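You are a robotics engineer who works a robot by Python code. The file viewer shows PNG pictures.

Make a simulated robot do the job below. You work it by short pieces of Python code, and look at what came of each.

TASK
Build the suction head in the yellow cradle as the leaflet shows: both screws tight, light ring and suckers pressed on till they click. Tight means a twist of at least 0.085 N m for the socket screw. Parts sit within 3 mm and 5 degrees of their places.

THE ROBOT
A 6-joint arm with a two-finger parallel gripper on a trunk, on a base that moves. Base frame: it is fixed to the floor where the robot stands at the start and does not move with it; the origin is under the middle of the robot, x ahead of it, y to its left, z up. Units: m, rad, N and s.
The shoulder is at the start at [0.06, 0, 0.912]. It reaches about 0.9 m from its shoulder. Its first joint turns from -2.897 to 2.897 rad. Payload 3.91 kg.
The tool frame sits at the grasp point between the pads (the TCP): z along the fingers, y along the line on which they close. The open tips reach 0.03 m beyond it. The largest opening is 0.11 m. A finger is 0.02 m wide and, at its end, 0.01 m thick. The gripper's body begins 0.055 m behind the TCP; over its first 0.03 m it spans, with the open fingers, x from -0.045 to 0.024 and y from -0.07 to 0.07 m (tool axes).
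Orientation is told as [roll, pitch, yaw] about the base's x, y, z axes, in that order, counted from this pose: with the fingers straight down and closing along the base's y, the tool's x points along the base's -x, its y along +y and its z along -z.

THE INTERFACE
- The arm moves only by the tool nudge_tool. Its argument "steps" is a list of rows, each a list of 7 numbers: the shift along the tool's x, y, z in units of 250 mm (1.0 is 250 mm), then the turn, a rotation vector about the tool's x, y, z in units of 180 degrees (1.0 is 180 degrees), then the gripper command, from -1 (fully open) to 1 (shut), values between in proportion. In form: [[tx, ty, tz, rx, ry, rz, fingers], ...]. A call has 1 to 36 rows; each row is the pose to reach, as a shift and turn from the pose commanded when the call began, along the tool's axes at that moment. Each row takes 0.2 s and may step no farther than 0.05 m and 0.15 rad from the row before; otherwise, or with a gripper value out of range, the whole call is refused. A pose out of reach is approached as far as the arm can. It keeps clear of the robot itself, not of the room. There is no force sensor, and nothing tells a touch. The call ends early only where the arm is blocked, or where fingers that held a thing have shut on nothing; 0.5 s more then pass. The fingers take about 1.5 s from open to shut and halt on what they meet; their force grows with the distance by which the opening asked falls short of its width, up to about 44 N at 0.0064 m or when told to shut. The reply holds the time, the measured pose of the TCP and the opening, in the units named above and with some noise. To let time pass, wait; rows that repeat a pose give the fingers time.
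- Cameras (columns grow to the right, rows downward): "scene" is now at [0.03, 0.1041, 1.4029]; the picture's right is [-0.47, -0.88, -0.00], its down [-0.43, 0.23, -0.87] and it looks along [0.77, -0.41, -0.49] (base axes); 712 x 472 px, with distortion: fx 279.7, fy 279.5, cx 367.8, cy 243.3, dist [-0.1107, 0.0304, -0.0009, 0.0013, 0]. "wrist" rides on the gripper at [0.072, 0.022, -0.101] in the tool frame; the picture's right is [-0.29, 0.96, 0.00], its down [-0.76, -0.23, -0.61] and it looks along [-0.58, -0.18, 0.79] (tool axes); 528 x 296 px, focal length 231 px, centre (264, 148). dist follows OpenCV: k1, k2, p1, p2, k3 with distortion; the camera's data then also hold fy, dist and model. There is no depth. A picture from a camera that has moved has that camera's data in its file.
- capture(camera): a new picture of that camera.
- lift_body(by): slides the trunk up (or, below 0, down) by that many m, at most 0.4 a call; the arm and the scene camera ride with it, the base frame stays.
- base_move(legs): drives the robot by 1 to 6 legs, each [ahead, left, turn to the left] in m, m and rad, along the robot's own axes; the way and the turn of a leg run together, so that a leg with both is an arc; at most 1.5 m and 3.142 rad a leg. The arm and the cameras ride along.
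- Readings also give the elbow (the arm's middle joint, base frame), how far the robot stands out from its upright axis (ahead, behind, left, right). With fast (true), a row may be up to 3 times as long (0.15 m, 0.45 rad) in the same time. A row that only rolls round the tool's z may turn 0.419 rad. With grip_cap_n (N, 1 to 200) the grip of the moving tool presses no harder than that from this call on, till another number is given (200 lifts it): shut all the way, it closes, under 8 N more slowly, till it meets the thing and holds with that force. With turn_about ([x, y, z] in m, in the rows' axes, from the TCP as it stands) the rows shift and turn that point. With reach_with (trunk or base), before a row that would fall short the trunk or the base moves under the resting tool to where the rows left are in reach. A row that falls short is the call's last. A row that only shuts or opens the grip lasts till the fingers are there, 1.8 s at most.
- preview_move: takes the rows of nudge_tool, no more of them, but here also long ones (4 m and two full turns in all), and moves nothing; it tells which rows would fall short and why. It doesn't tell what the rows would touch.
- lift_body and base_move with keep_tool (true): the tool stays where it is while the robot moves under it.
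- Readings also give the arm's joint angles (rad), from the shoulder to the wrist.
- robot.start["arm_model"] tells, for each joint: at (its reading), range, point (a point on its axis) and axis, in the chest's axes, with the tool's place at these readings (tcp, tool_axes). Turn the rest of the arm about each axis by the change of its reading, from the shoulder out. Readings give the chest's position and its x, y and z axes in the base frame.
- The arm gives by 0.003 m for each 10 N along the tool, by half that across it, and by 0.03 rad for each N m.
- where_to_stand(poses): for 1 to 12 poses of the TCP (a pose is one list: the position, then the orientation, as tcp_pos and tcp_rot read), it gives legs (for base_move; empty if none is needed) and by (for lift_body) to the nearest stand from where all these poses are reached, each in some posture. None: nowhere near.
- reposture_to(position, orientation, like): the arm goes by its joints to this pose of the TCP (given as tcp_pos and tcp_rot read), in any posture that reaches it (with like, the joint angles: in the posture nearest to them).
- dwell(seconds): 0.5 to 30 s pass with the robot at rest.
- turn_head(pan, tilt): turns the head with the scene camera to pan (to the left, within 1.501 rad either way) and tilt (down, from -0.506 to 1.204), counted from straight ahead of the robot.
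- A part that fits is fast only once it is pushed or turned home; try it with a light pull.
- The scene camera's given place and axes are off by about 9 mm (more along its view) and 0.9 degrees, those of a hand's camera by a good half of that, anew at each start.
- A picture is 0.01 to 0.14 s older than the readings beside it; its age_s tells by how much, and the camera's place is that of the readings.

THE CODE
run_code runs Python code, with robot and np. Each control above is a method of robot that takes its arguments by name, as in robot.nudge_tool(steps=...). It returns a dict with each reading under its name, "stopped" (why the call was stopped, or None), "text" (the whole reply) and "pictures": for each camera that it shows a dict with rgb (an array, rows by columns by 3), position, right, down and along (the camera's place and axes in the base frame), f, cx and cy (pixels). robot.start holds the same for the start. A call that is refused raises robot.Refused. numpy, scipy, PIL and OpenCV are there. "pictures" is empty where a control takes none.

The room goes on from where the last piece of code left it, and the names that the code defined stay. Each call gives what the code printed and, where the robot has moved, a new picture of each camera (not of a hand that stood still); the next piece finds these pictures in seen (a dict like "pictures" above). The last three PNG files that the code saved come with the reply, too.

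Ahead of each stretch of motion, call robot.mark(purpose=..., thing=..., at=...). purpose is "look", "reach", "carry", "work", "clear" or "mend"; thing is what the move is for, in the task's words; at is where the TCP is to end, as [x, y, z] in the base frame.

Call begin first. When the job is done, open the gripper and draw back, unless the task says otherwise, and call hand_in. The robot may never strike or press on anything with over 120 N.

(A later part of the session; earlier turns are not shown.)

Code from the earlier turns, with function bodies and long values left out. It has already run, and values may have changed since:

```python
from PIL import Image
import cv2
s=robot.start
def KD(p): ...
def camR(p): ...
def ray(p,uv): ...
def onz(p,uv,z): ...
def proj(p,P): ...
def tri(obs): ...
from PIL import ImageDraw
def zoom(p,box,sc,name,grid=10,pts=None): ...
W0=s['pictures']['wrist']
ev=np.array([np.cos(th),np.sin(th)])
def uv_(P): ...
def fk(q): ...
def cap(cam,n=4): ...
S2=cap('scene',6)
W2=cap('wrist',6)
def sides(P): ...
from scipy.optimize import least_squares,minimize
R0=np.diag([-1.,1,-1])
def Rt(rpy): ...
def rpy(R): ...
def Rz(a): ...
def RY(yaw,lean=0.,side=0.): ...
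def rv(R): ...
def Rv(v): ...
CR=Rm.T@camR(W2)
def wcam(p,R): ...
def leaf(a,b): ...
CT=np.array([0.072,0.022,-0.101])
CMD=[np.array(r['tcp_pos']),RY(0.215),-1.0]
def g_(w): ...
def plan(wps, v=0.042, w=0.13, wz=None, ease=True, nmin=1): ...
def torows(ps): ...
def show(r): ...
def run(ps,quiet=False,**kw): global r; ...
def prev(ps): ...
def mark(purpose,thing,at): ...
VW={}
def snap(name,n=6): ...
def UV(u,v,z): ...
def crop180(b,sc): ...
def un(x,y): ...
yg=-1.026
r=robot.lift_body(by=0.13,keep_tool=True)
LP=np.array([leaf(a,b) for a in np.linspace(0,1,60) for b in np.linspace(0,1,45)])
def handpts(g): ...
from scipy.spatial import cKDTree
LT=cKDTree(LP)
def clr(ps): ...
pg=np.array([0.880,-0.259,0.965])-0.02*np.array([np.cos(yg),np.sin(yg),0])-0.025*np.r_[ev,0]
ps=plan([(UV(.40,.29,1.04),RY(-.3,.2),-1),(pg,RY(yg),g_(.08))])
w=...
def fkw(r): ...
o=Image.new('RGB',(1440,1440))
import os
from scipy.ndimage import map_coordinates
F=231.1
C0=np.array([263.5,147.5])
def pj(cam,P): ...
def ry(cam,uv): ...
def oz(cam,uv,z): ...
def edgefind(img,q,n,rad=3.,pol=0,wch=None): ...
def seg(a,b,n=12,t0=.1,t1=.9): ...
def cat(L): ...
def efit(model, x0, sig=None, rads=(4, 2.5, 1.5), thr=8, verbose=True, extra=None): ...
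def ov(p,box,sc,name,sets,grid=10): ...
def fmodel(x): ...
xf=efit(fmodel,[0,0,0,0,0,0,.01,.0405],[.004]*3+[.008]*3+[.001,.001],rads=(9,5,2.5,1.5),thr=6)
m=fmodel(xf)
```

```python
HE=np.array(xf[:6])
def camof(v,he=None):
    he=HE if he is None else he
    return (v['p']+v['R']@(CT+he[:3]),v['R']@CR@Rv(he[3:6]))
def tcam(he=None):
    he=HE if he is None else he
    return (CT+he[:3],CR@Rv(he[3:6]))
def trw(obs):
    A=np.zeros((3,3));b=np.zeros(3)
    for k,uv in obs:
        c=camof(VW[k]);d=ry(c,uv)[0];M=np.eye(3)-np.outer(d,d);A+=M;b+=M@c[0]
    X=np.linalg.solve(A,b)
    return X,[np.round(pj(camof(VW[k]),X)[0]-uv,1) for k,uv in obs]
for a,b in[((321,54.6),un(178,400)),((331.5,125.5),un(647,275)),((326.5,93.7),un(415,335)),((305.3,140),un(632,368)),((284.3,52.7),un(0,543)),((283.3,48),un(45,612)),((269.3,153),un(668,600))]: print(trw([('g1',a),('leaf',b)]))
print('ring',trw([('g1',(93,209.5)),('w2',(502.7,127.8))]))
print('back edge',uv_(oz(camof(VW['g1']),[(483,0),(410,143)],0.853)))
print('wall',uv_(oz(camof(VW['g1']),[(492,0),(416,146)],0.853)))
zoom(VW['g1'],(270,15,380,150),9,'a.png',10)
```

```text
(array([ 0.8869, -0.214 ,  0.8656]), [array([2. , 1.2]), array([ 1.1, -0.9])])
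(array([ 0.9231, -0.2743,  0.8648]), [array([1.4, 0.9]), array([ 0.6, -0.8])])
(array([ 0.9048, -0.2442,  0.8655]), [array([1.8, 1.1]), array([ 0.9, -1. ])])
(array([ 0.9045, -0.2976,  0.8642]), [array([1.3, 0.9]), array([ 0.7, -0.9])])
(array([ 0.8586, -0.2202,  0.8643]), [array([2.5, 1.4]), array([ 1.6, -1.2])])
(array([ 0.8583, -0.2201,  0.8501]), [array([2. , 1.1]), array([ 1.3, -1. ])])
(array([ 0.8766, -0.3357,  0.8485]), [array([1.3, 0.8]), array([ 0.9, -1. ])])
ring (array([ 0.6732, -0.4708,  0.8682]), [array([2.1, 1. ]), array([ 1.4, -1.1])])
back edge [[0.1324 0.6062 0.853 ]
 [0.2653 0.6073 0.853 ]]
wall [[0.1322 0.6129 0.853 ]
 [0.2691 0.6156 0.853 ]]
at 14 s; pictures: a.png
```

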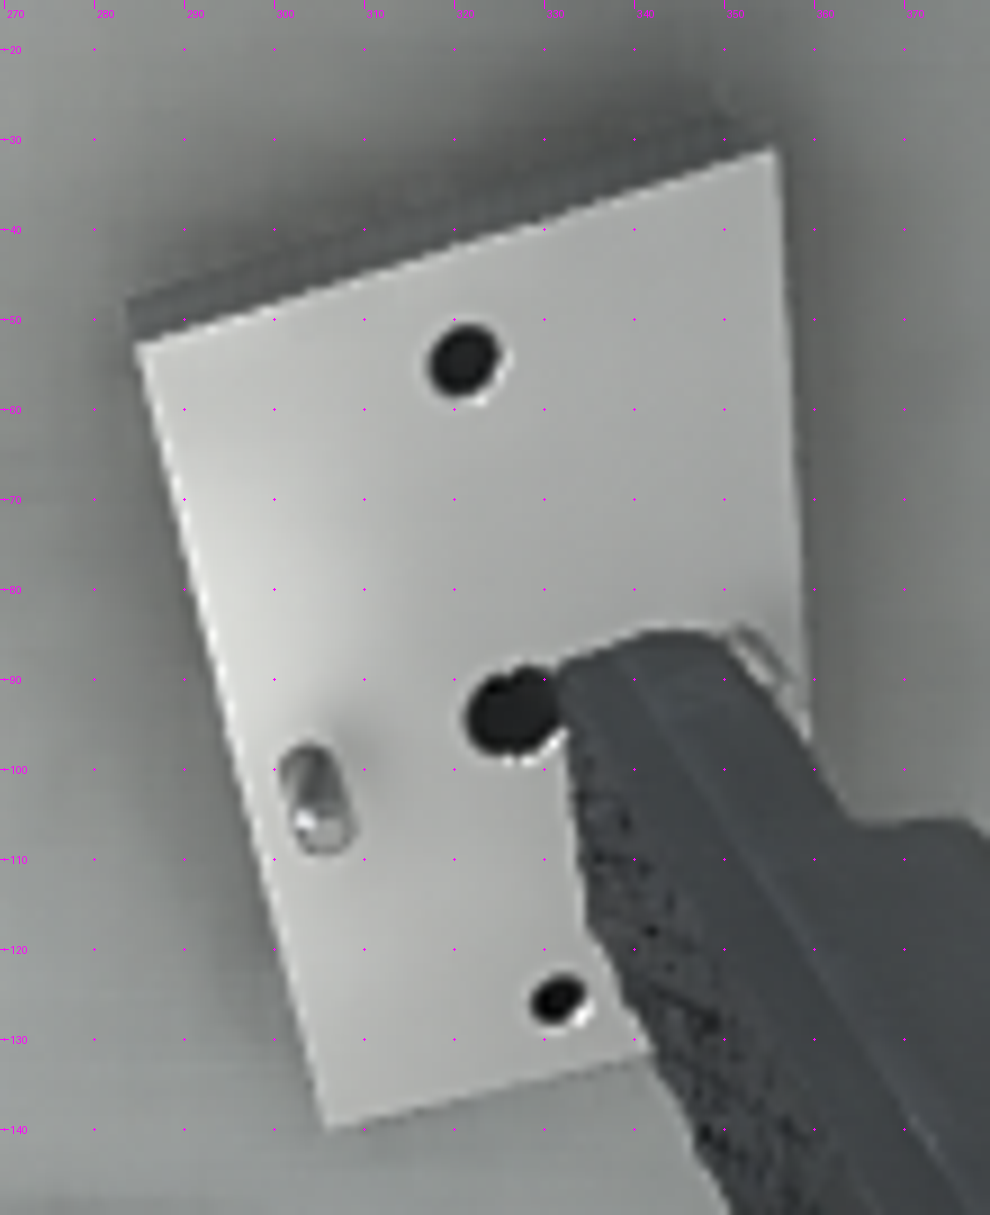

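```python
def rect(L,W,z,n=14,t0=.06,t1=.94):
    c=[(L/2,W/2,z),(-L/2,W/2,z),(-L/2,-W/2,z),(L/2,-W/2,z)];return [seg(c[i],c[(i+1)%4],n,t0,t1) for i in range(4)]
def circ(c,rad,n=16,a0=0,a1=2*np.pi):
    a=a0+(np.arange(n)+.5)/n*(a1-a0);return np.array(c)+rad*np.c_[np.cos(a),np.sin(a),0*a],np.c_[-np.sin(a),np.cos(a),0*a]
def xfm(PT,p,R): return PT[0]@R.T+p,PT[1]@R.T
def hull(M,q): cv2.fillConvexPoly(M,cv2.convexHull(np.round(q).astype(np.int32)),1)
def gmask(op,d=2):
    M=np.zeros((296,528),np.uint8);cv2.fillPoly(M,[np.array([(44,296),(81,241),(467,168),(528,222),(528,296)])],1)
    for sg in(-1,1):
        w=op/2
        hull(M,pj(tcam(),[(x,sg*(w+t),z) for x in(-.01,.01) for t,z in((0,.03),(.008,.03),(.0115,.025),(.0125,.003),(0,.003))]))
        hull(M,pj(tcam(),[(x,sg*(w+t),z) for x in(-.01,.01) for t,z in((0,.005),(.018,.005),(.02,-.05),(0,-.05))]))
        hull(M,pj(tcam(),[(x,sg*(w+t),z) for x in(-.012,.012) for t,z in((0,-.028),(.024,-.028),(.024,-.05),(0,-.05))]))
    return cv2.dilate(M,np.ones((2*d+1,2*d+1),np.uint8))
mk=gmask(.0816)
def gmod(x): return [(VW['g1'],camof(VW['g1']),*xfm(cat(rect(x[3],x[4],0)),[x[0],x[1],.864],Rz(x[2])),dict(mask=mk))]
xg=efit(gmod,[.9048,-.244,-1.03,.09,.054],[.005,.005,.05,.005,.005])
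m=gmod(xg)[0];p=dict(VW['g1']);p['rgb']=(p['rgb']*(1-.4*mk[...,None]*np.array([0,1,1]))).astype(np.uint8);ov(p,(100,15,460,240),4,'a.png',[pj(m[1],m[2])],20)
pgr=np.array([xg[0],xg[1],0.8835]);Rg=RY(xg[2]);pgr-=Rg[:,1]*.004
off=VW['g1']['p']-CMD[0];print(off)
prev(plan([(pgr-off,Rg,g_(.08))]))
```

```text
n 44 rms 0.10 med 0.09 
 x [ 0.90373 -0.24412 -1.02873  0.09019  0.05573] 
 sd [0.00007 0.00008 0.00241 0.00015 0.00013]
[ 0.0016  0.0043 -0.0001]
every row is in reach
at 14 s; pictures: scene, wrist, a.png
```

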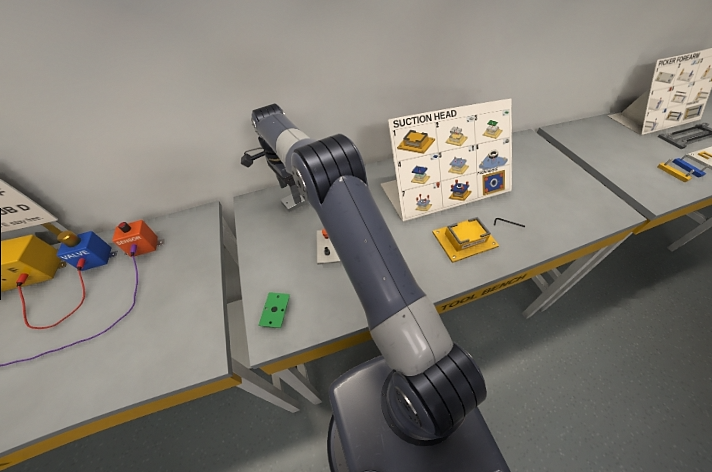

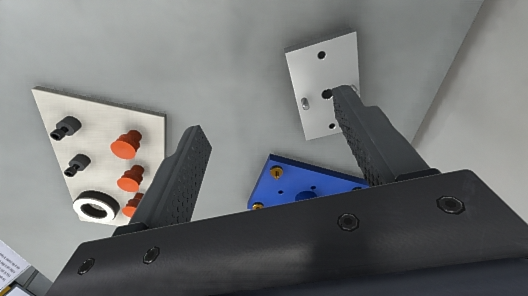

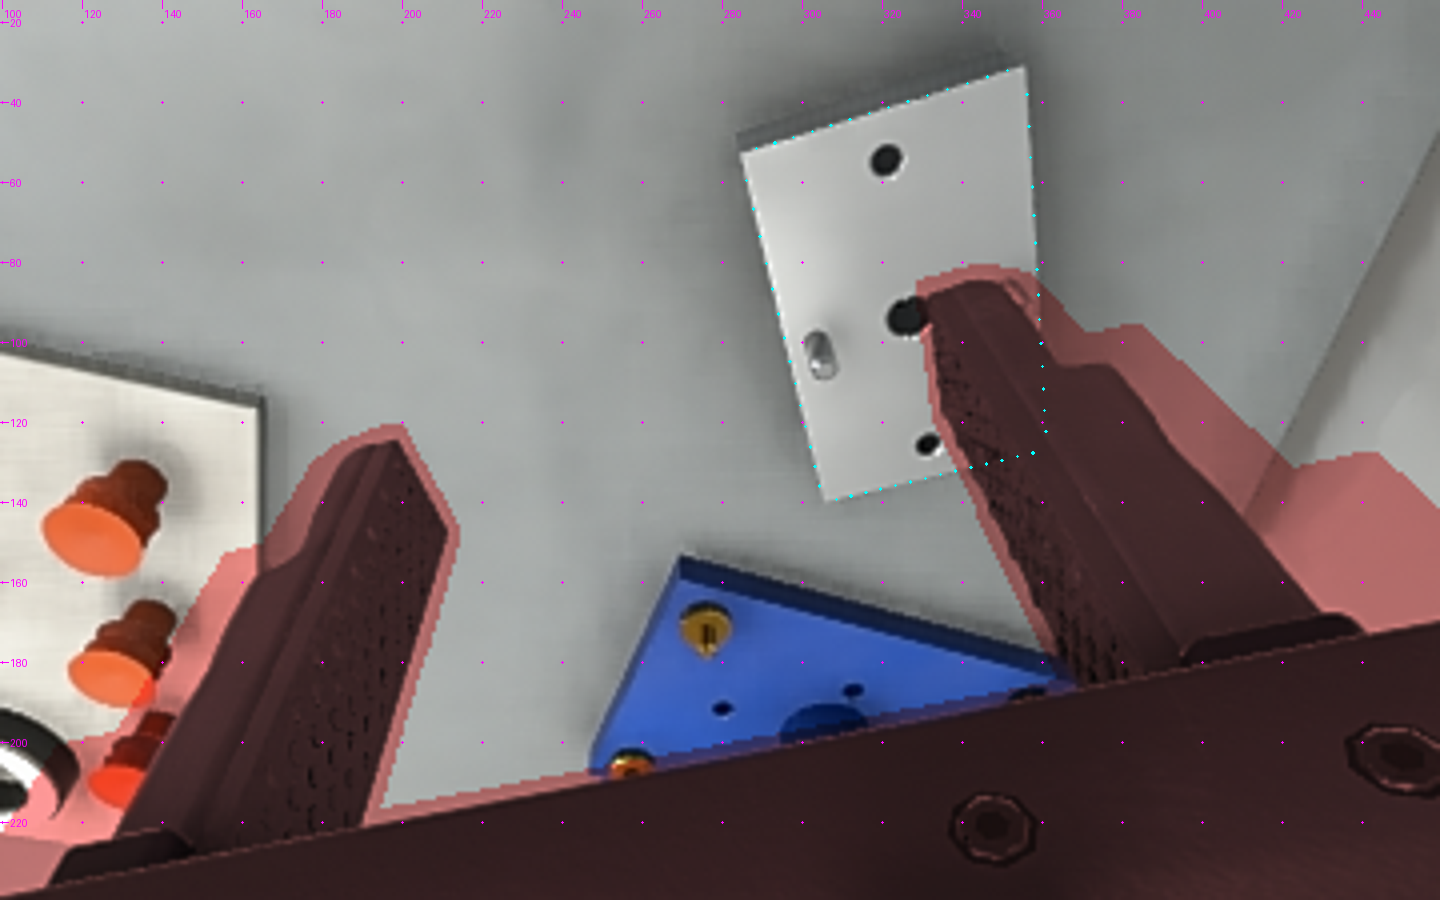

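```python
Z=np.array([0,0,1.])
mark('reach','grey base plate',pgr)
run(plan([(pgr-off+Z*.028,Rg,g_(.08)),(pgr-off,Rg,g_(.08))],v=.028))
p=snap('g2');mk=gmask(r['opening'])
def gmod(x): return [(VW[k],camof(VW[k]),*xfm(cat(rect(x[3],x[4],0)),[x[0],x[1],x[5]],Rz(x[2])),dict(mask=mk)) for k in('g1','g2')]
xg2=efit(gmod,[*xg,.864],[.005,.005,.05,.005,.005,.005],rads=(6,4,2.5))
m=gmod(xg2)[1];ov(p,(100,0,460,240),4,'a.png',[pj(m[1],m[2])],20)
print(p['p'],rpy(p['R']))
```

```text
t 15.7 tcp [0.8994, -0.2518, 0.8829] [-0.002, -0.005, -1.024] open 0.0811 q [-0.182, 1.398, 0.0, 0.215, -0.005, 1.531, 1.422] chest [0.2074, -0.5279, 1.0405] stop None
   meas-cmd mm [ 0.7 -1.4 -0.7] mrad [-5.3 -0.9  4.7]
g2 camtcp-cmd mm [ 0.34 -0.62 -1.71] mrad [-3.9  2.   3.5]
n 97 rms 0.53 med 0.14 
 x [ 0.90244 -0.24322 -1.02777  0.08817  0.05448  0.86545] 
 sd [0.00008 0.00015 0.00119 0.00022 0.00011 0.00025]
[ 0.8991 -0.2511  0.8818] [-0.0037 -0.0023 -1.0252]
at 16 s; pictures: scene, wrist, a.png
```

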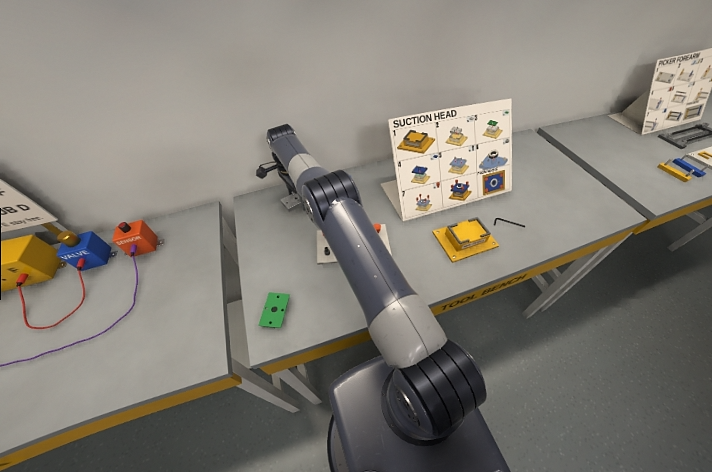

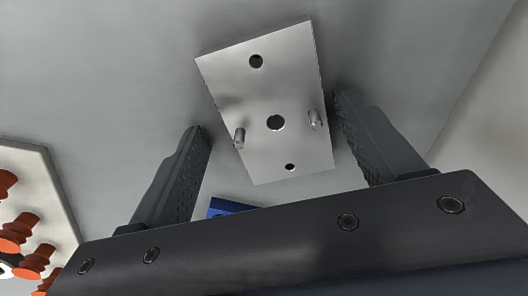

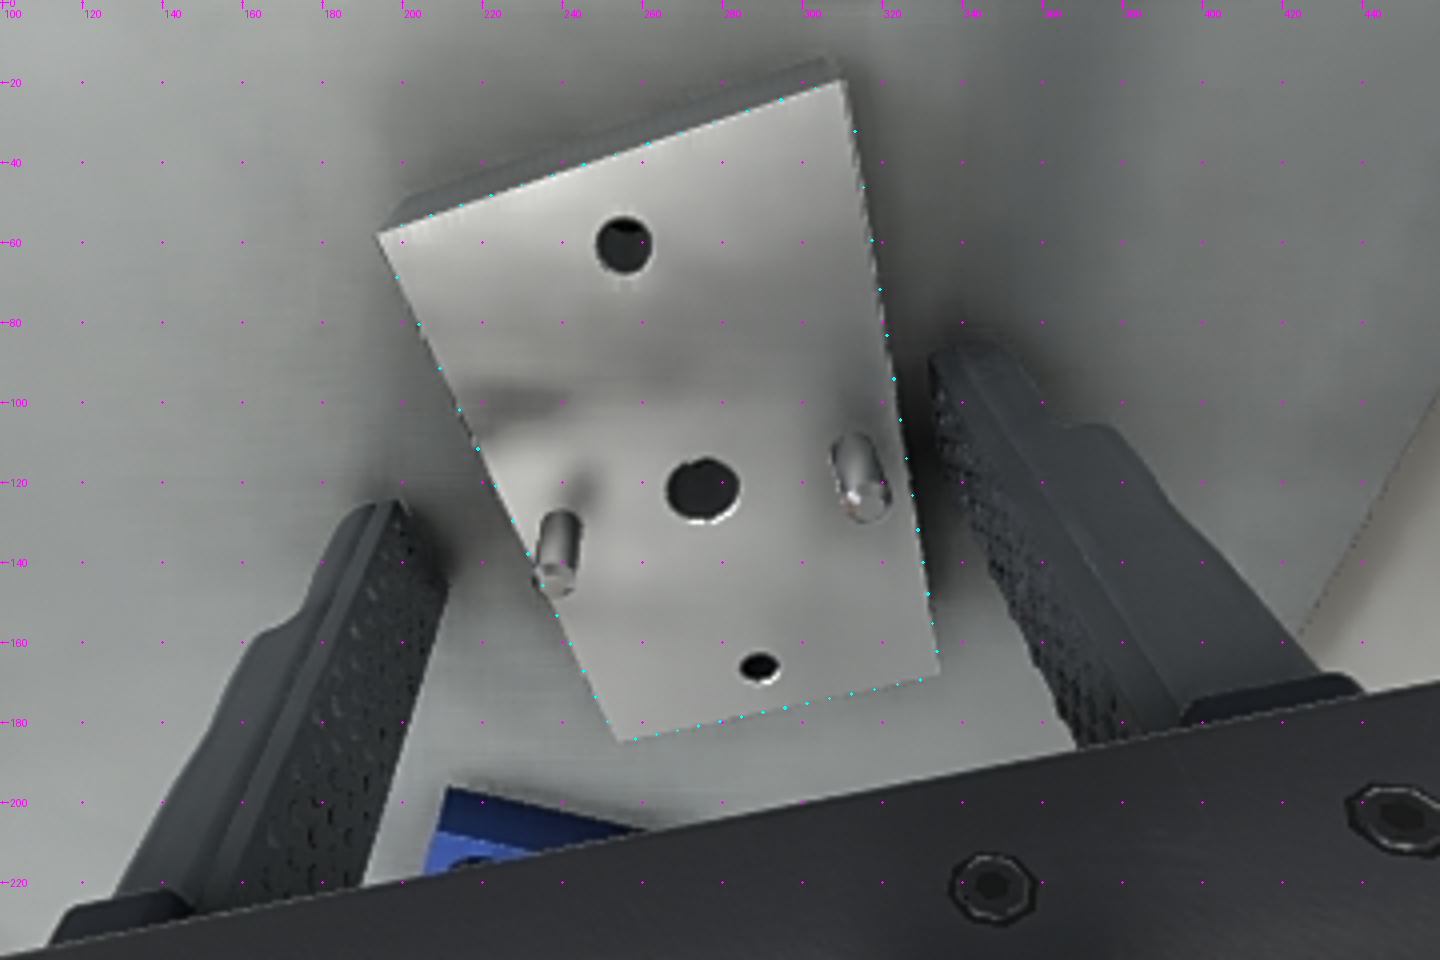

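```python
def pnp_rect(v,L,W,x0,mk,rads=(4,2.5,1.5),extraPT=[]):
    # pose of a rectangle (top face at z=0) in the tool frame
    def mod(x): return [(v,tcam(),*xfm(cat(rect(L,W,0,24)+extraPT),x[:3],Rv(x[3:6])@R0),dict(mask=mk))]
    x=efit(mod,x0,[.01]*3+[.05]*3,rads=rads);return x,mod(x)[0]
for k in('g1','g2'):
    v=VW[k];x0=np.r_[v['R'].T@(np.r_[xg2[:2],xg2[5]]-v['p']),rv(v['R'].T@Rz(xg2[2])@R0)]
    x,_=pnp_rect(v,.09,.056,x0,mk)
    for nm,(pp,RR) in dict(cam=(v['p'],v['R']),tcp=(np.array(v['r']['tcp_pos']),Rt(v['r']['tcp_rot'])),fk=fkw(v['r']),cmd=v['cmd'][:2]).items():
        print('  ',nm,pp+RR@x[:3],rv(Rz(1.028)@RR@Rv(x[3:6])@R0))
pt=CMD[0]+Rg[:,1]*.003
mark('reach','grey base plate',pt)
run([(pt,Rg,g_(.06)),(pt,Rg,1)],grip_cap_n=25)
p=snap('g3');mk=gmask(r['opening'])
xh,m=pnp_rect(p,.09,.056,np.r_[x[0],0,x[2],0,0,0],mk,rads=(6,3,1.5));ov(p,(100,0,460,240),4,'a.png',[pj(m[1],m[2])],20)
```

```text
n 74 rms 0.13 med 0.10 
 x [-0.03023  0.04852  0.10152  0.00015 -0.00543  0.00247] 
 sd [0.00016 0.00006 0.00035 0.01129 0.00509 0.00234]
   cam [ 0.9039 -0.2442  0.8634] [-0.003  -0.0094 -0.0012]
   tcp [ 0.905  -0.2465  0.8618] [-0.0021 -0.0104  0.0015]
   fk [ 0.9044 -0.2452  0.8626] [-0.0048 -0.0109 -0.0001]
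   cmd [ 0.9024 -0.2479  0.8635] [-0.0001 -0.0054 -0.0005]
n 94 rms 0.21 med 0.10 
 x [ 0.00337  0.00662  0.01959 -0.00069 -0.00789  0.00087] 
 sd [0.00005 0.00004 0.00012 0.00455 0.00214 0.00117]
   cam [ 0.9029 -0.2448  0.8622] [-0.003  -0.0102  0.0019]
   tcp [ 0.9033 -0.2456  0.8633] [-0.0013 -0.0129  0.0031]
   fk [ 0.9039 -0.2442  0.8627] [-0.0044 -0.0132  0.0022]
   cmd [ 0.9026 -0.2441  0.864 ] [ 0.0007 -0.0079 -0.0016]
t 17.2 tcp [0.9031, -0.2497, 0.8825] [-0.003, -0.001, -1.031] open 0.0559 q [-0.182, 1.424, 0.0, 0.159, -0.002, 1.56, 1.426] chest [0.2074, -0.528, 1.0405] stop None
   meas-cmd mm [ 1.8 -0.8 -1.1] mrad [-2.4  2.1 -2.3]
g3 camtcp-cmd mm [ 2.07 -0.31 -0.3 ] mrad [-1.6  3.9 -6.3]
n 71 rms 0.22 med 0.08 
 x [ 0.0041  -0.00019  0.01993 -0.00607 -0.0101   0.00226] 
 sd [0.00005 0.00006 0.00015 0.00465 0.00243 0.0013 ]
at 17 s; pictures: scene, wrist, a.png
```

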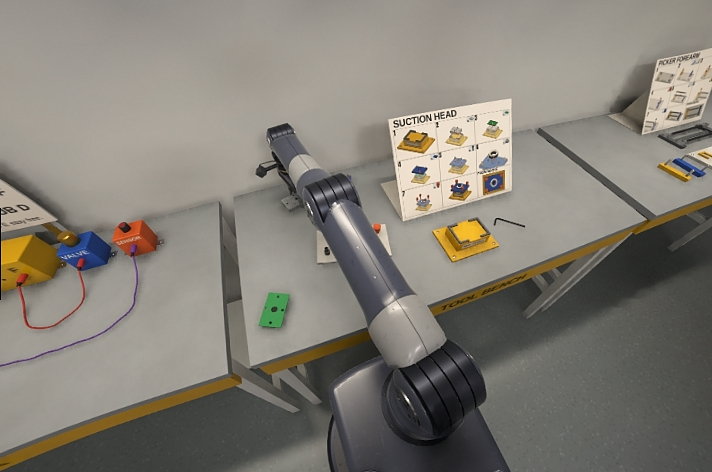

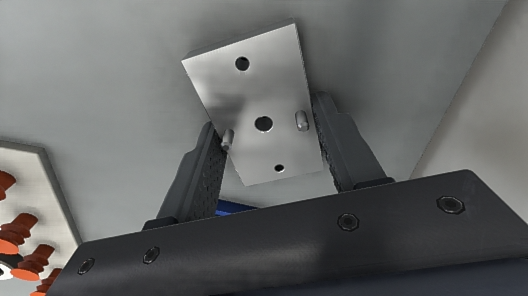

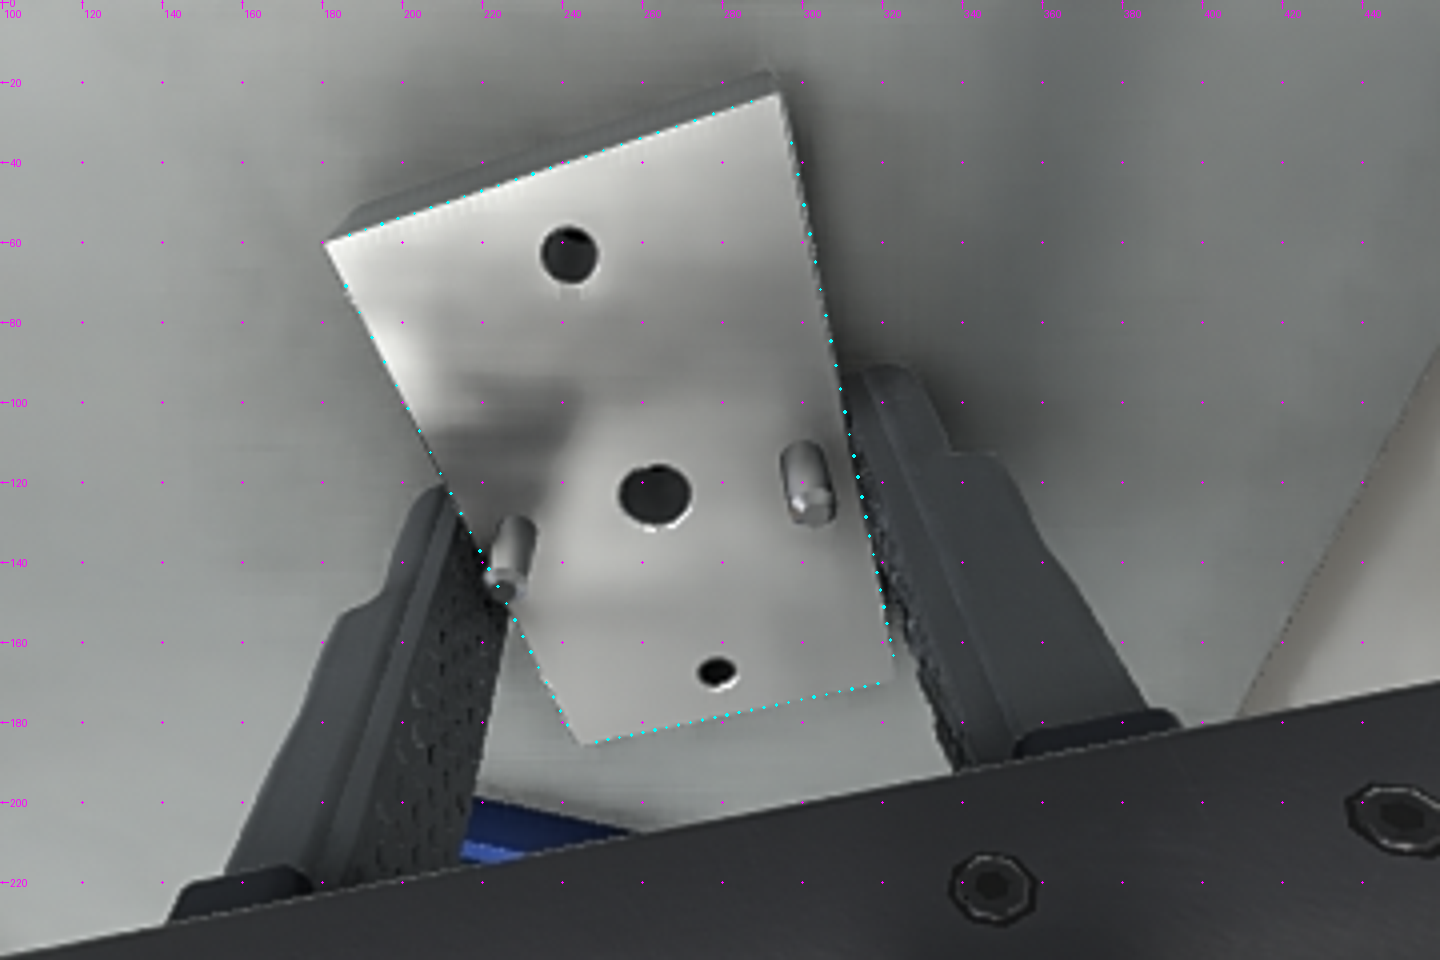

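```python
def fuse(v):
    if 'pc' not in v: v['pc'],v['Rc']=v['p'],v['R']
    pf,Rf=fkw(v['r']);u,_,vt=np.linalg.svd(v['Rc']+Rf+Rt(v['r']['tcp_rot']))
    v['p']=(v['pc']+pf+np.array(v['r']['tcp_pos']))/3;v['R']=u@vt
for v in VW.values(): fuse(v)
def snap(name,n=6):
    p=cap('wrist',n);p['r']={k:v for k,v in r.items() if k!='pictures'};p['cmd']=list(CMD);VW[name]=p
    R=camR(p)@CR.T;p['R']=R;p['p']=p['position']-R@CT;fuse(p);p['mk']=gmask(r['opening'])
    print(name,'pose',p['p'],rpy(p['R']),'-cmd mm',np.round((p['p']-CMD[0])*1e3,1),'mrad',np.round(rv(p['R']@CMD[1].T)*1e3,1))
    return p
# point tracks
TR={'gh1':{'g1':(321,54.6),'leaf':un(178,400),'g2':(255.5,60.8),'S2':(275.3,171.5)},
    'gh2':{'g1':(331.7,125.8),'leaf':un(647,275),'g2':(289.3,166.6),'S2':(296,162)},
    'gh0':{'g1':(326.5,93.9),'leaf':un(415,335),'g2':(275.2,122.2),'S2':(285.8,166.5)},
    'gc1':{'g1':(305.5,140.2),'leaf':un(632,368),'g2':(254.3,184.8),'S2':(304,165)},
    'gc2':{'g1':(284.3,52.7),'leaf':un(0,543),'g2':(193.6,57.8),'S2':(276.5,177.5)},
    'bc':{'g1':(269.3,153),'leaf':un(668,600),'g2':(211.2,196),'S2':(316.7,173.2)},
    'ring':{'g1':(93,209.5),'w2':(502.7,127.8),'S2':(371.2,213.3)},
    'trFL':{'g1':(31,88.3),'S2':(307.3,233)},'trBL':{'g1':(164,116.5),'S2':(308,199.3),'g2':(41,152)},
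    'trFR':{'w2':(479.3,110.7),'S2':(393.3,225)},
    'keyend':{'w2':(258,146.4),'S2':(542.7,196)},'keyS':{'w2':(301.8,150.3),'S2':(508.6,194.3)},
    'bolt1':{'w2':(320.3,122.7),'S2':(508.8,212.4)},'crFR':{'w2':(313.3,119.3),'S2':(514.8,214.3)},
    'rimFR':{'w2':(333.6,136.6),'S2':(505.7,199.5)},'rimBR':{'w2':(338.4,162.8),'S2':(489.6,182.7)}}
SV={'S2':S2}
def scam(S,xs):
    M=camR(S);M2=M@Rv(xs[3:6]);return dict(S,position=S['position']+M@xs[:3],right=M2[:,0],down=M2[:,1],along=M2[:,2])
names=list(TR);vk=['w2','leaf','g1','g2']
X0=np.array([oz(camof(VW[[k for k in TR[n] if k!='S2'][0]]),TR[n][[k for k in TR[n] if k!='S2'][0]],.86)[0] for n in names])
efit(fmodel,xf,[.004]*3+[.008]*3+[.001,.001],rads=(1.5,),thr=6,verbose=False);fobs=efit.obs
def bares(x,parts=False):
    he=x[:6];xs=x[8:14];dv=x[14:38].reshape(4,6);X=x[38:].reshape(-1,3);o=[]
    cams={k:camof(dict(p=VW[k]['p']+d[:3],R=Rv(d[3:])@VW[k]['R']),he) for k,d in zip(vk,dv)};sc=scam(S2,xs)
    for n,P in zip(names,X):
        for k,uv in TR[n].items(): o.append(((proj(sc,P) if k=='S2' else pj(cams[k],P))[0]-uv)/.35)
    o=np.concatenate(o)
    f=np.concatenate([((pj(m[1],m[2])-e)*n).sum(1)[ok] for m,(e,n,ok) in zip(fmodel(x[:8]),fobs)])/1.5
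    pr=np.r_[he[:3]/.005,he[3:]/.008,xs[:3]/.008,xs[3:]/.012,(dv/np.r_[[.0006]*3,[.0012]*3]).ravel()]
    return (o,f,pr) if parts else np.r_[o,f,pr]
so=least_squares(bares,np.r_[xf,np.zeros(30),X0.ravel()],loss='soft_l1',x_scale=.001);xb=so.x
print([np.sqrt((a**2).mean()) for a in bares(xb,True)]);print(xb[:8],xb[8:14]);print(xb[14:38].reshape(4,6))
for n,P in zip(names,xb[38:].reshape(-1,3)):print(n,P)
```

```text
[np.float64(0.40720464445268156), np.float64(0.17039833862891904), np.float64(0.4601976048022041)]
[-0.0022 -0.0022  0.0075  0.0073 -0.0026 -0.0001  0.0096  0.0408] [ 0.001   0.001  -0.0026  0.0104 -0.016  -0.0005]
[[ 0.     -0.     -0.0001 -0.0001  0.0001 -0.0001]
 [-0.0002  0.0001  0.0001  0.0001  0.0002  0.0006]
 [-0.0001 -0.0001 -0.0003 -0.0001  0.0003  0.0002]
 [ 0.0003  0.      0.0002  0.0001 -0.0002 -0.0003]]
gh1 [ 0.8848 -0.214   0.8654]
gh2 [ 0.9212 -0.2737  0.8649]
gh0 [ 0.903  -0.2439  0.8653]
gc1 [ 0.9033 -0.2969  0.8639]
gc2 [ 0.8565 -0.2203  0.8641]
bc [ 0.8752 -0.3347  0.8485]
ring [ 0.673  -0.4694  0.8674]
trFL [ 0.641  -0.3105  0.8555]
trBL [ 0.7598 -0.3109  0.8553]
trFR [ 0.6388 -0.5196  0.8538]
keyend [ 0.6955 -0.9571  0.849 ]
keyS [ 0.714  -0.8606  0.8487]
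bolt1 [ 0.6422 -0.8254  0.8538]
crFR [ 0.6343 -0.8395  0.8524]
rimFR [ 0.6522 -0.8065  0.8914]
rimBR [ 0.7183 -0.7904  0.8927]
at 17 s; pictures: none, as the robot has not moved
```

```python
HE=xb[:6].copy();XS=xb[8:14].copy()
sc=scam(S2,XS);print(onz(sc,[(405.5,189.5),(525.5,160)],.85))
LP2=LP+[.012,0,-.003];LT=cKDTree(LP2)
yc=-1.332;Rc_=RY(yc)
ph=np.array([0.6732,-0.749,0.962])-Rc_[:,0]*.004
ps=plan([(CMD[0]+[-.022,-.012,.04],Rg,1),(np.array([.80,-.35,.975]),RY(-1.1),1),(np.array([.665,-.56,.98]),RY(-1.25),1),(ph,Rc_,1)],v=.04)
print(clr(ps).min());prev(ps)
mark('carry','grey base plate',ph);run(ps)
p=snap('c1');zoom(p,(100,0,460,240),4,'a.png',10)
```

```text
[[ 0.767  -0.5777  0.85  ]
 [ 0.8586 -0.9884  0.85  ]]
0.10021030370655784
every row is in reach
t 22.0 tcp [0.6746, -0.7537, 0.9604] [-0.002, -0.007, -1.331] open 0.0559 q [0.735, 0.628, 0.0, 1.436, -0.007, 1.073, 0.815] chest [0.2062, -0.5298, 1.0396] stop None
   meas-cmd mm [ 0.5 -0.8 -1.6] mrad [-7.3  0.3  1. ]
c1 pose [ 0.6743 -0.7531  0.9611] [-0.0019 -0.006  -1.3316] -cmd mm [ 0.1 -0.3 -0.9] mrad [-6.3  0.4  0.4]
at 22 s; pictures: scene, wrist, a.png
```

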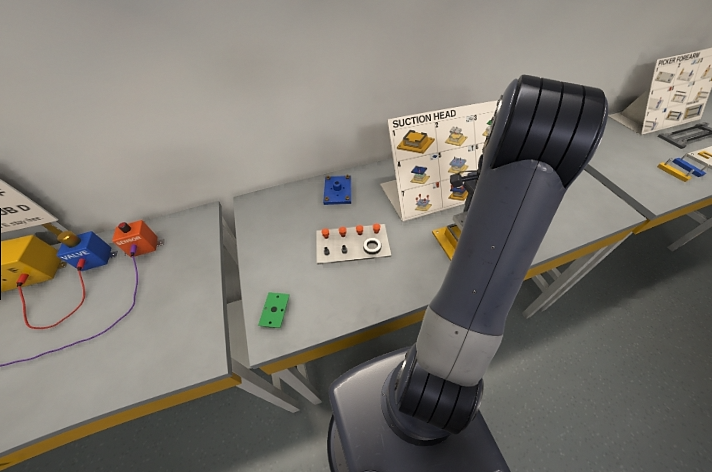

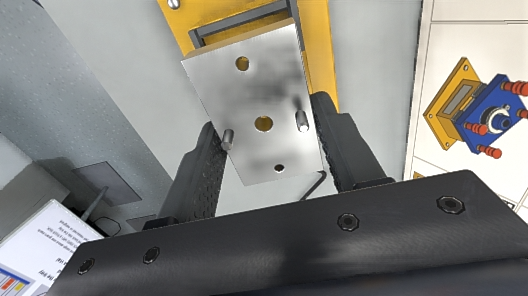

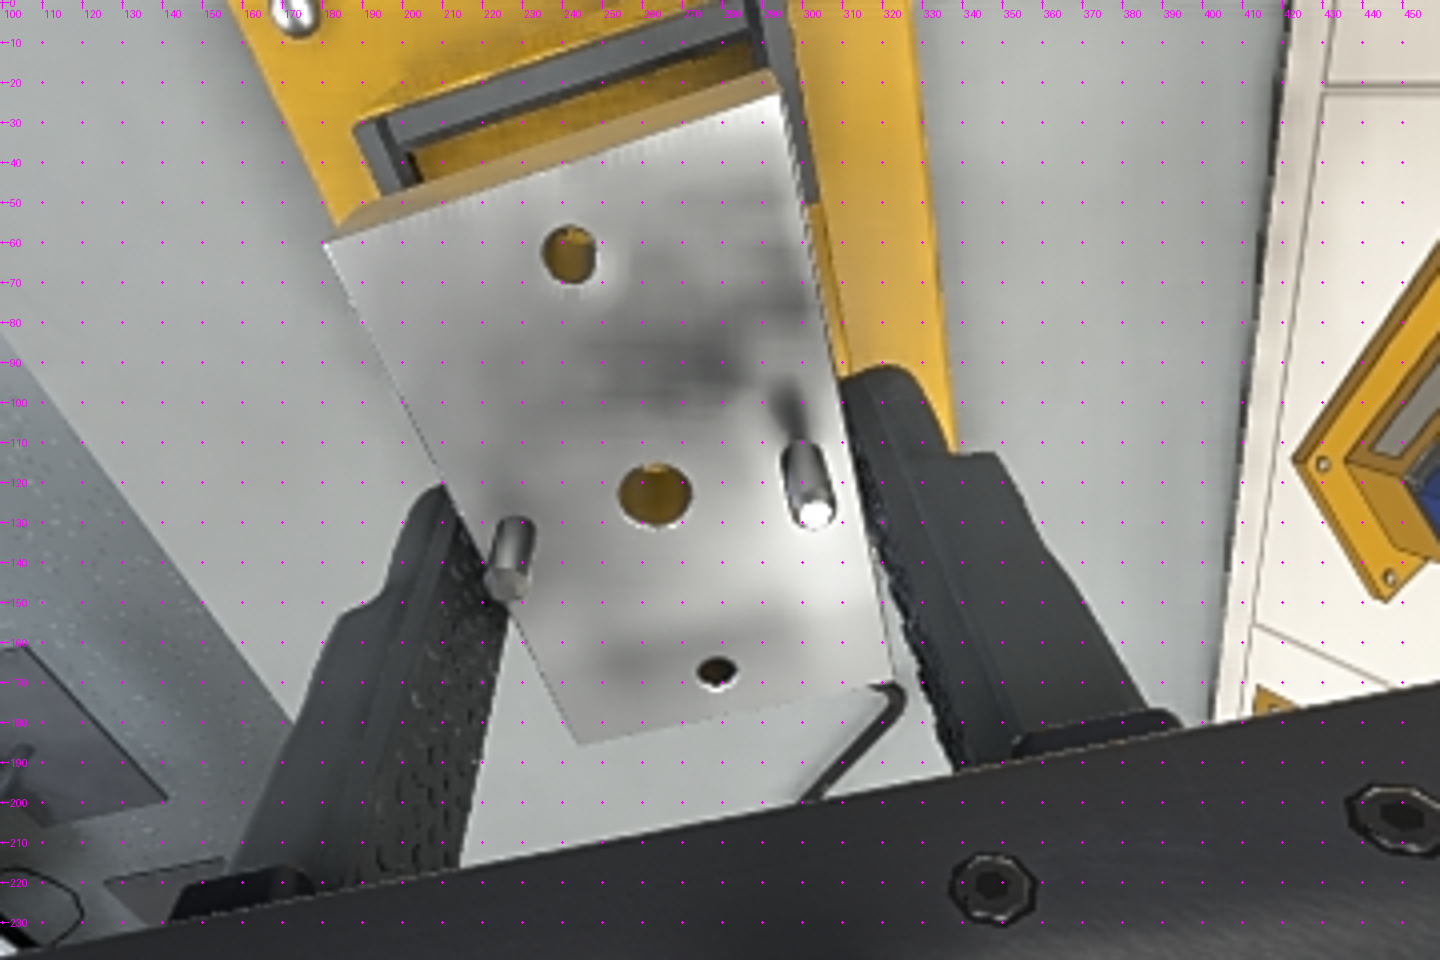

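```python
p=VW['c1']
xh,m=pnp_rect(p,.09,.056,xh,p['mk'],rads=(3,1.5))
zoom(p,(175,0,315,70),11,'a.png',5)
zoom(VW['w2'],(305,100,395,170),14,'b.png',5)
Image.fromarray(p['rgb']).crop((410,40,528,180)).rotate(90,expand=True).resize((1120,944),Image.LANCZOS).save('c.png')
```

```text
n 66 rms 0.32 med 0.12 
 x [ 0.00406 -0.00069  0.02008  0.00045 -0.00894  0.00215] 
 sd [0.00006 0.00006 0.00019 0.00497 0.00296 0.00135]
at 22 s; pictures: a.png, b.png, c.png
```

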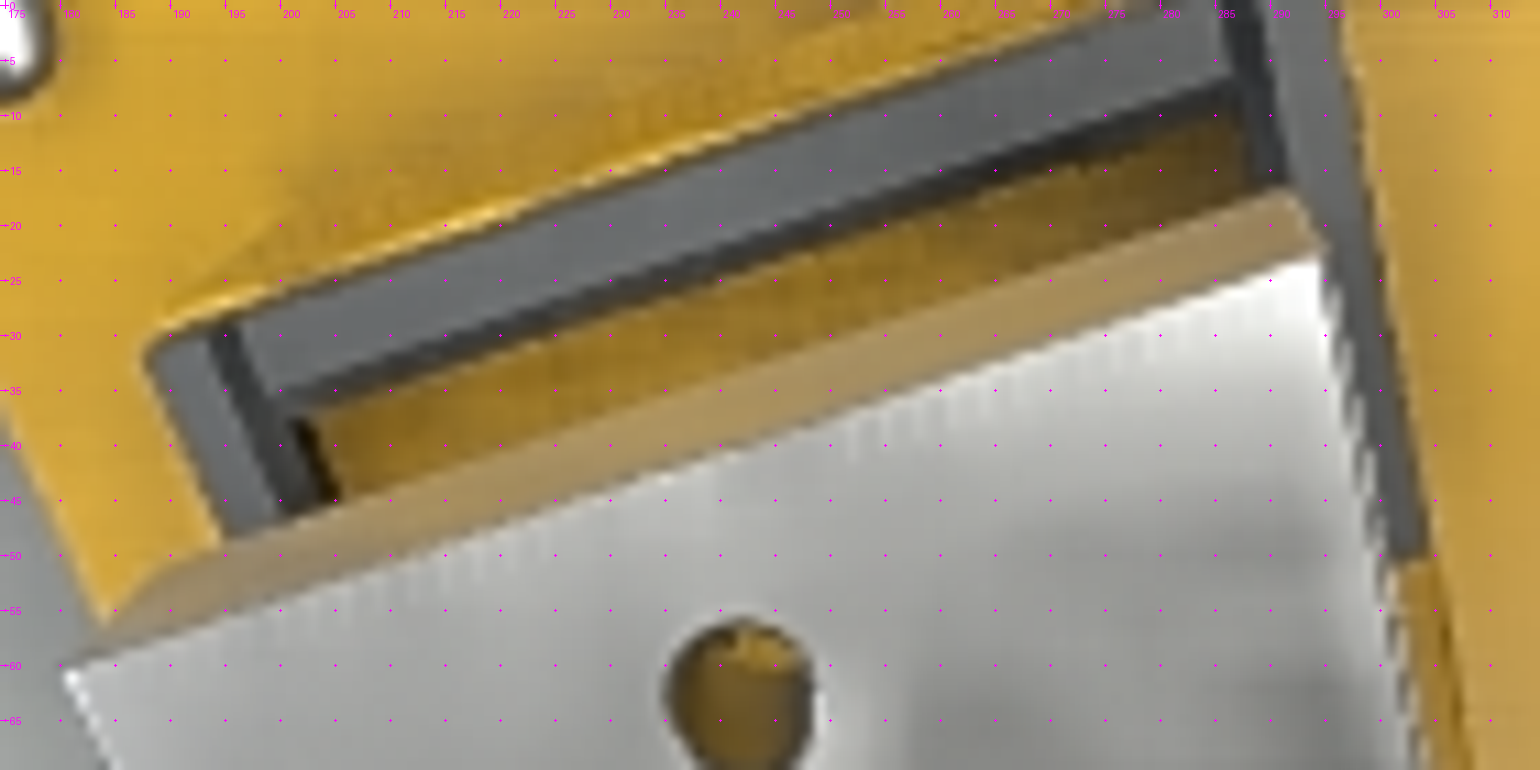

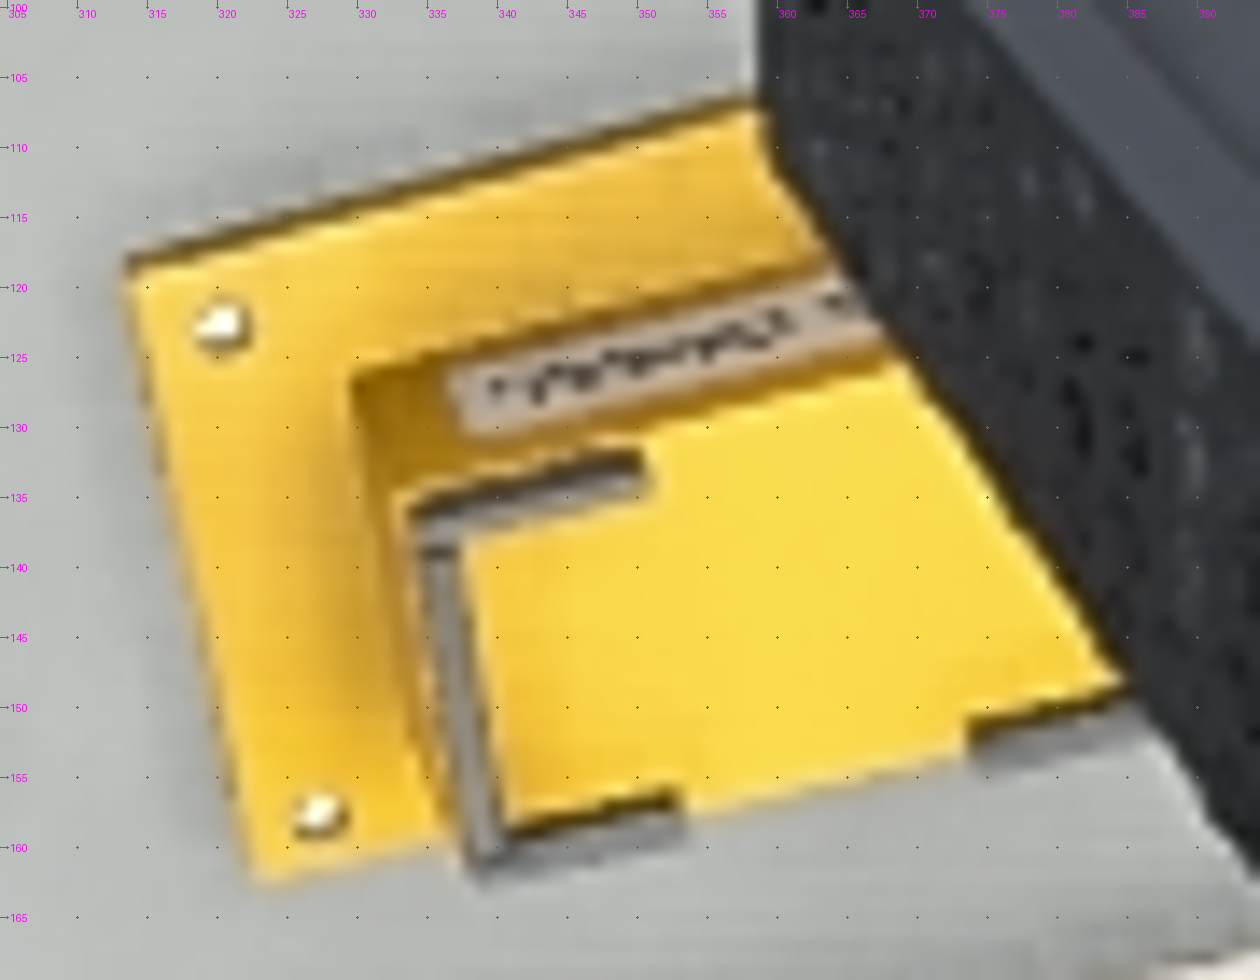

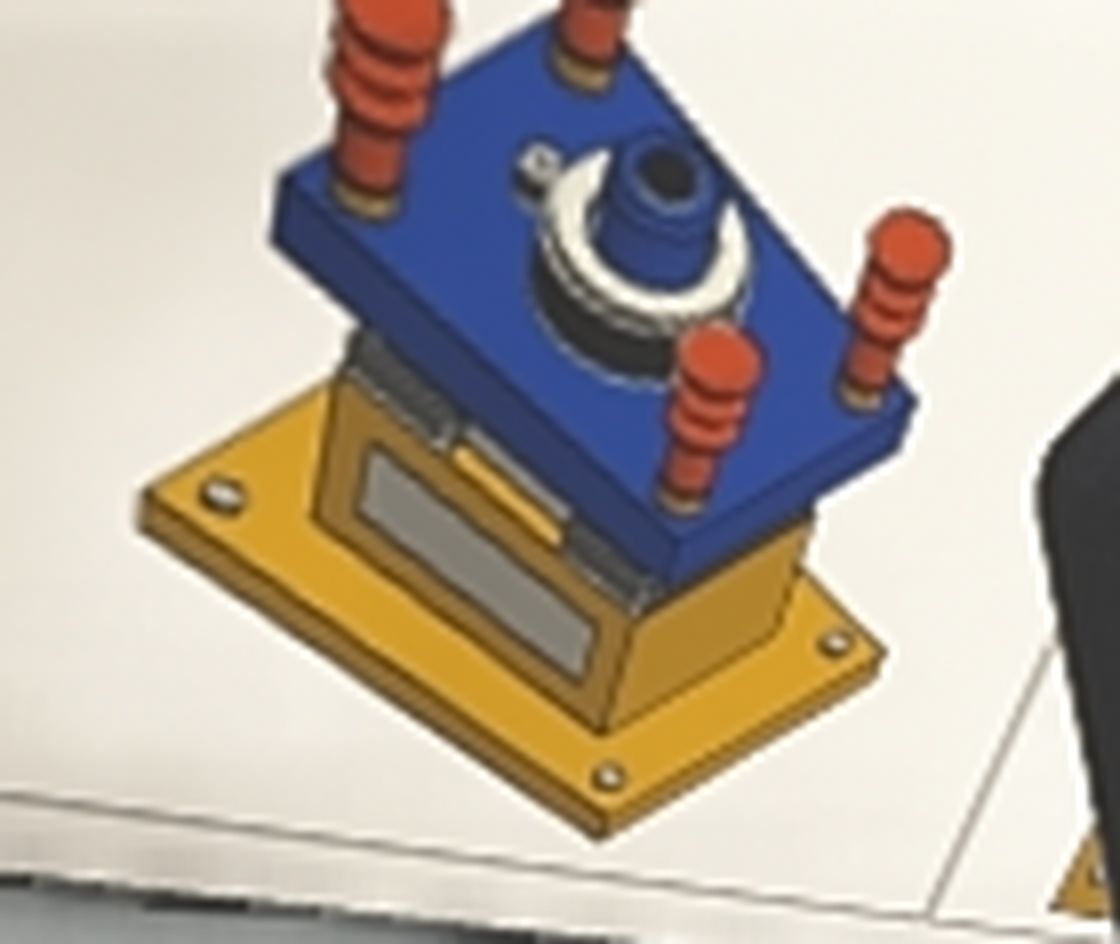

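```python
def cmod(x):
    cx,cy,yw,zt,wo,ci,zf=x[:7];a=.045+wo;b=.028+wo;ai=.045+ci;bi=.028+ci;R=Rz(yw);p0=np.array([cx,cy,0])
    # local x along yaw (to the right of the bench), local y to the wall
    L1=[seg((-a,-b,zt),(-a,b,zt),14,.15,.8),seg((-a,-b,zt),(-a+.011,-b,zt),5,.2,.9),seg((-a+.004,b,zt),(-a+.028,b,zt),10),
        seg((-ai,-bi,zt),(-ai,bi,zt),14),seg((-a,-bi,zt),(-a+.011,-bi,zt),5,.2,.9),seg((-a+.003,bi,zt),(-a+.011,bi,zt),5)]
    L2=[seg((a,b,zt),(a-.028,b,zt),6),seg((-.022,b,zt),(-.04,b,zt),5),seg((a,-b,zt),(a-.028,-b,zt),6),seg((a,-b,zf),(a-.028,-b,zf),6),seg((a,-b,zt),(a,b,zt),8),seg((ai,-bi,zt),(ai,bi,zt),8),seg((.04,.0285,zf),(.022,.0285,zf),4)]
    return [(VW['c1'],camof(VW['c1']),*xfm(cat(L1),p0,R)),(VW['w2'],camof(VW['w2']),*xfm(cat(L2),p0+x[7:10],R))]
c=camof(VW['c1']);P=oz(c,[(187,31.2),(198.8,35.6),(286.5,6.6),(304.7,50)],.892);print(P,np.linalg.norm(P[1]-P[2]))
mid=(P[1]+P[2])/2;d=P[2]-P[1];yw=np.arctan2(d[1],d[0])-np.pi/2;cc=mid+Rz(yw)[:,0]*.047;print(cc,yw)
xc=efit(cmod,[cc[0],cc[1],yw,.892,.006,.002,.886,0,0,0],[.003,.003,.03,.003,.002,.001,.003,.001,.001,.001],rads=(2,1.3,1.))
m=cmod(xc);ov(VW['c1'],(175,0,315,70),11,'a.png',[pj(m[0][1],m[0][2])],0);ov(VW['w2'],(305,100,395,170),14,'b.png',[pj(m[1][1],m[1][2])],0)
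p=VW['c1'];print('plate',p['p']+p['R']@xh[:3],rpy(p['R']@Rv(xh[3:])))
```

```text
[[ 0.6262 -0.7082  0.892 ]
 [ 0.6332 -0.7112  0.892 ]
 [ 0.6896 -0.6982  0.892 ]
 [ 0.7018 -0.7238  0.892 ]] 0.057849048968365624
[ 0.6719 -0.7505  0.892 ] -1.3446878057509148
n 94 rms 0.36 med 0.20 
 x [ 0.67242 -0.74874 -1.34482  0.89869  0.00584  0.00144  0.89924 -0.00102  0.00061 -0.00953] 
 sd [0.00011 0.00036 0.00234 0.00112 0.00023 0.00021 0.00107 0.00126 0.00094 0.00151]
plate [ 0.6726 -0.7495  0.941 ] [-0.0023 -0.015  -1.3337]
at 22 s; pictures: a.png, b.png
```

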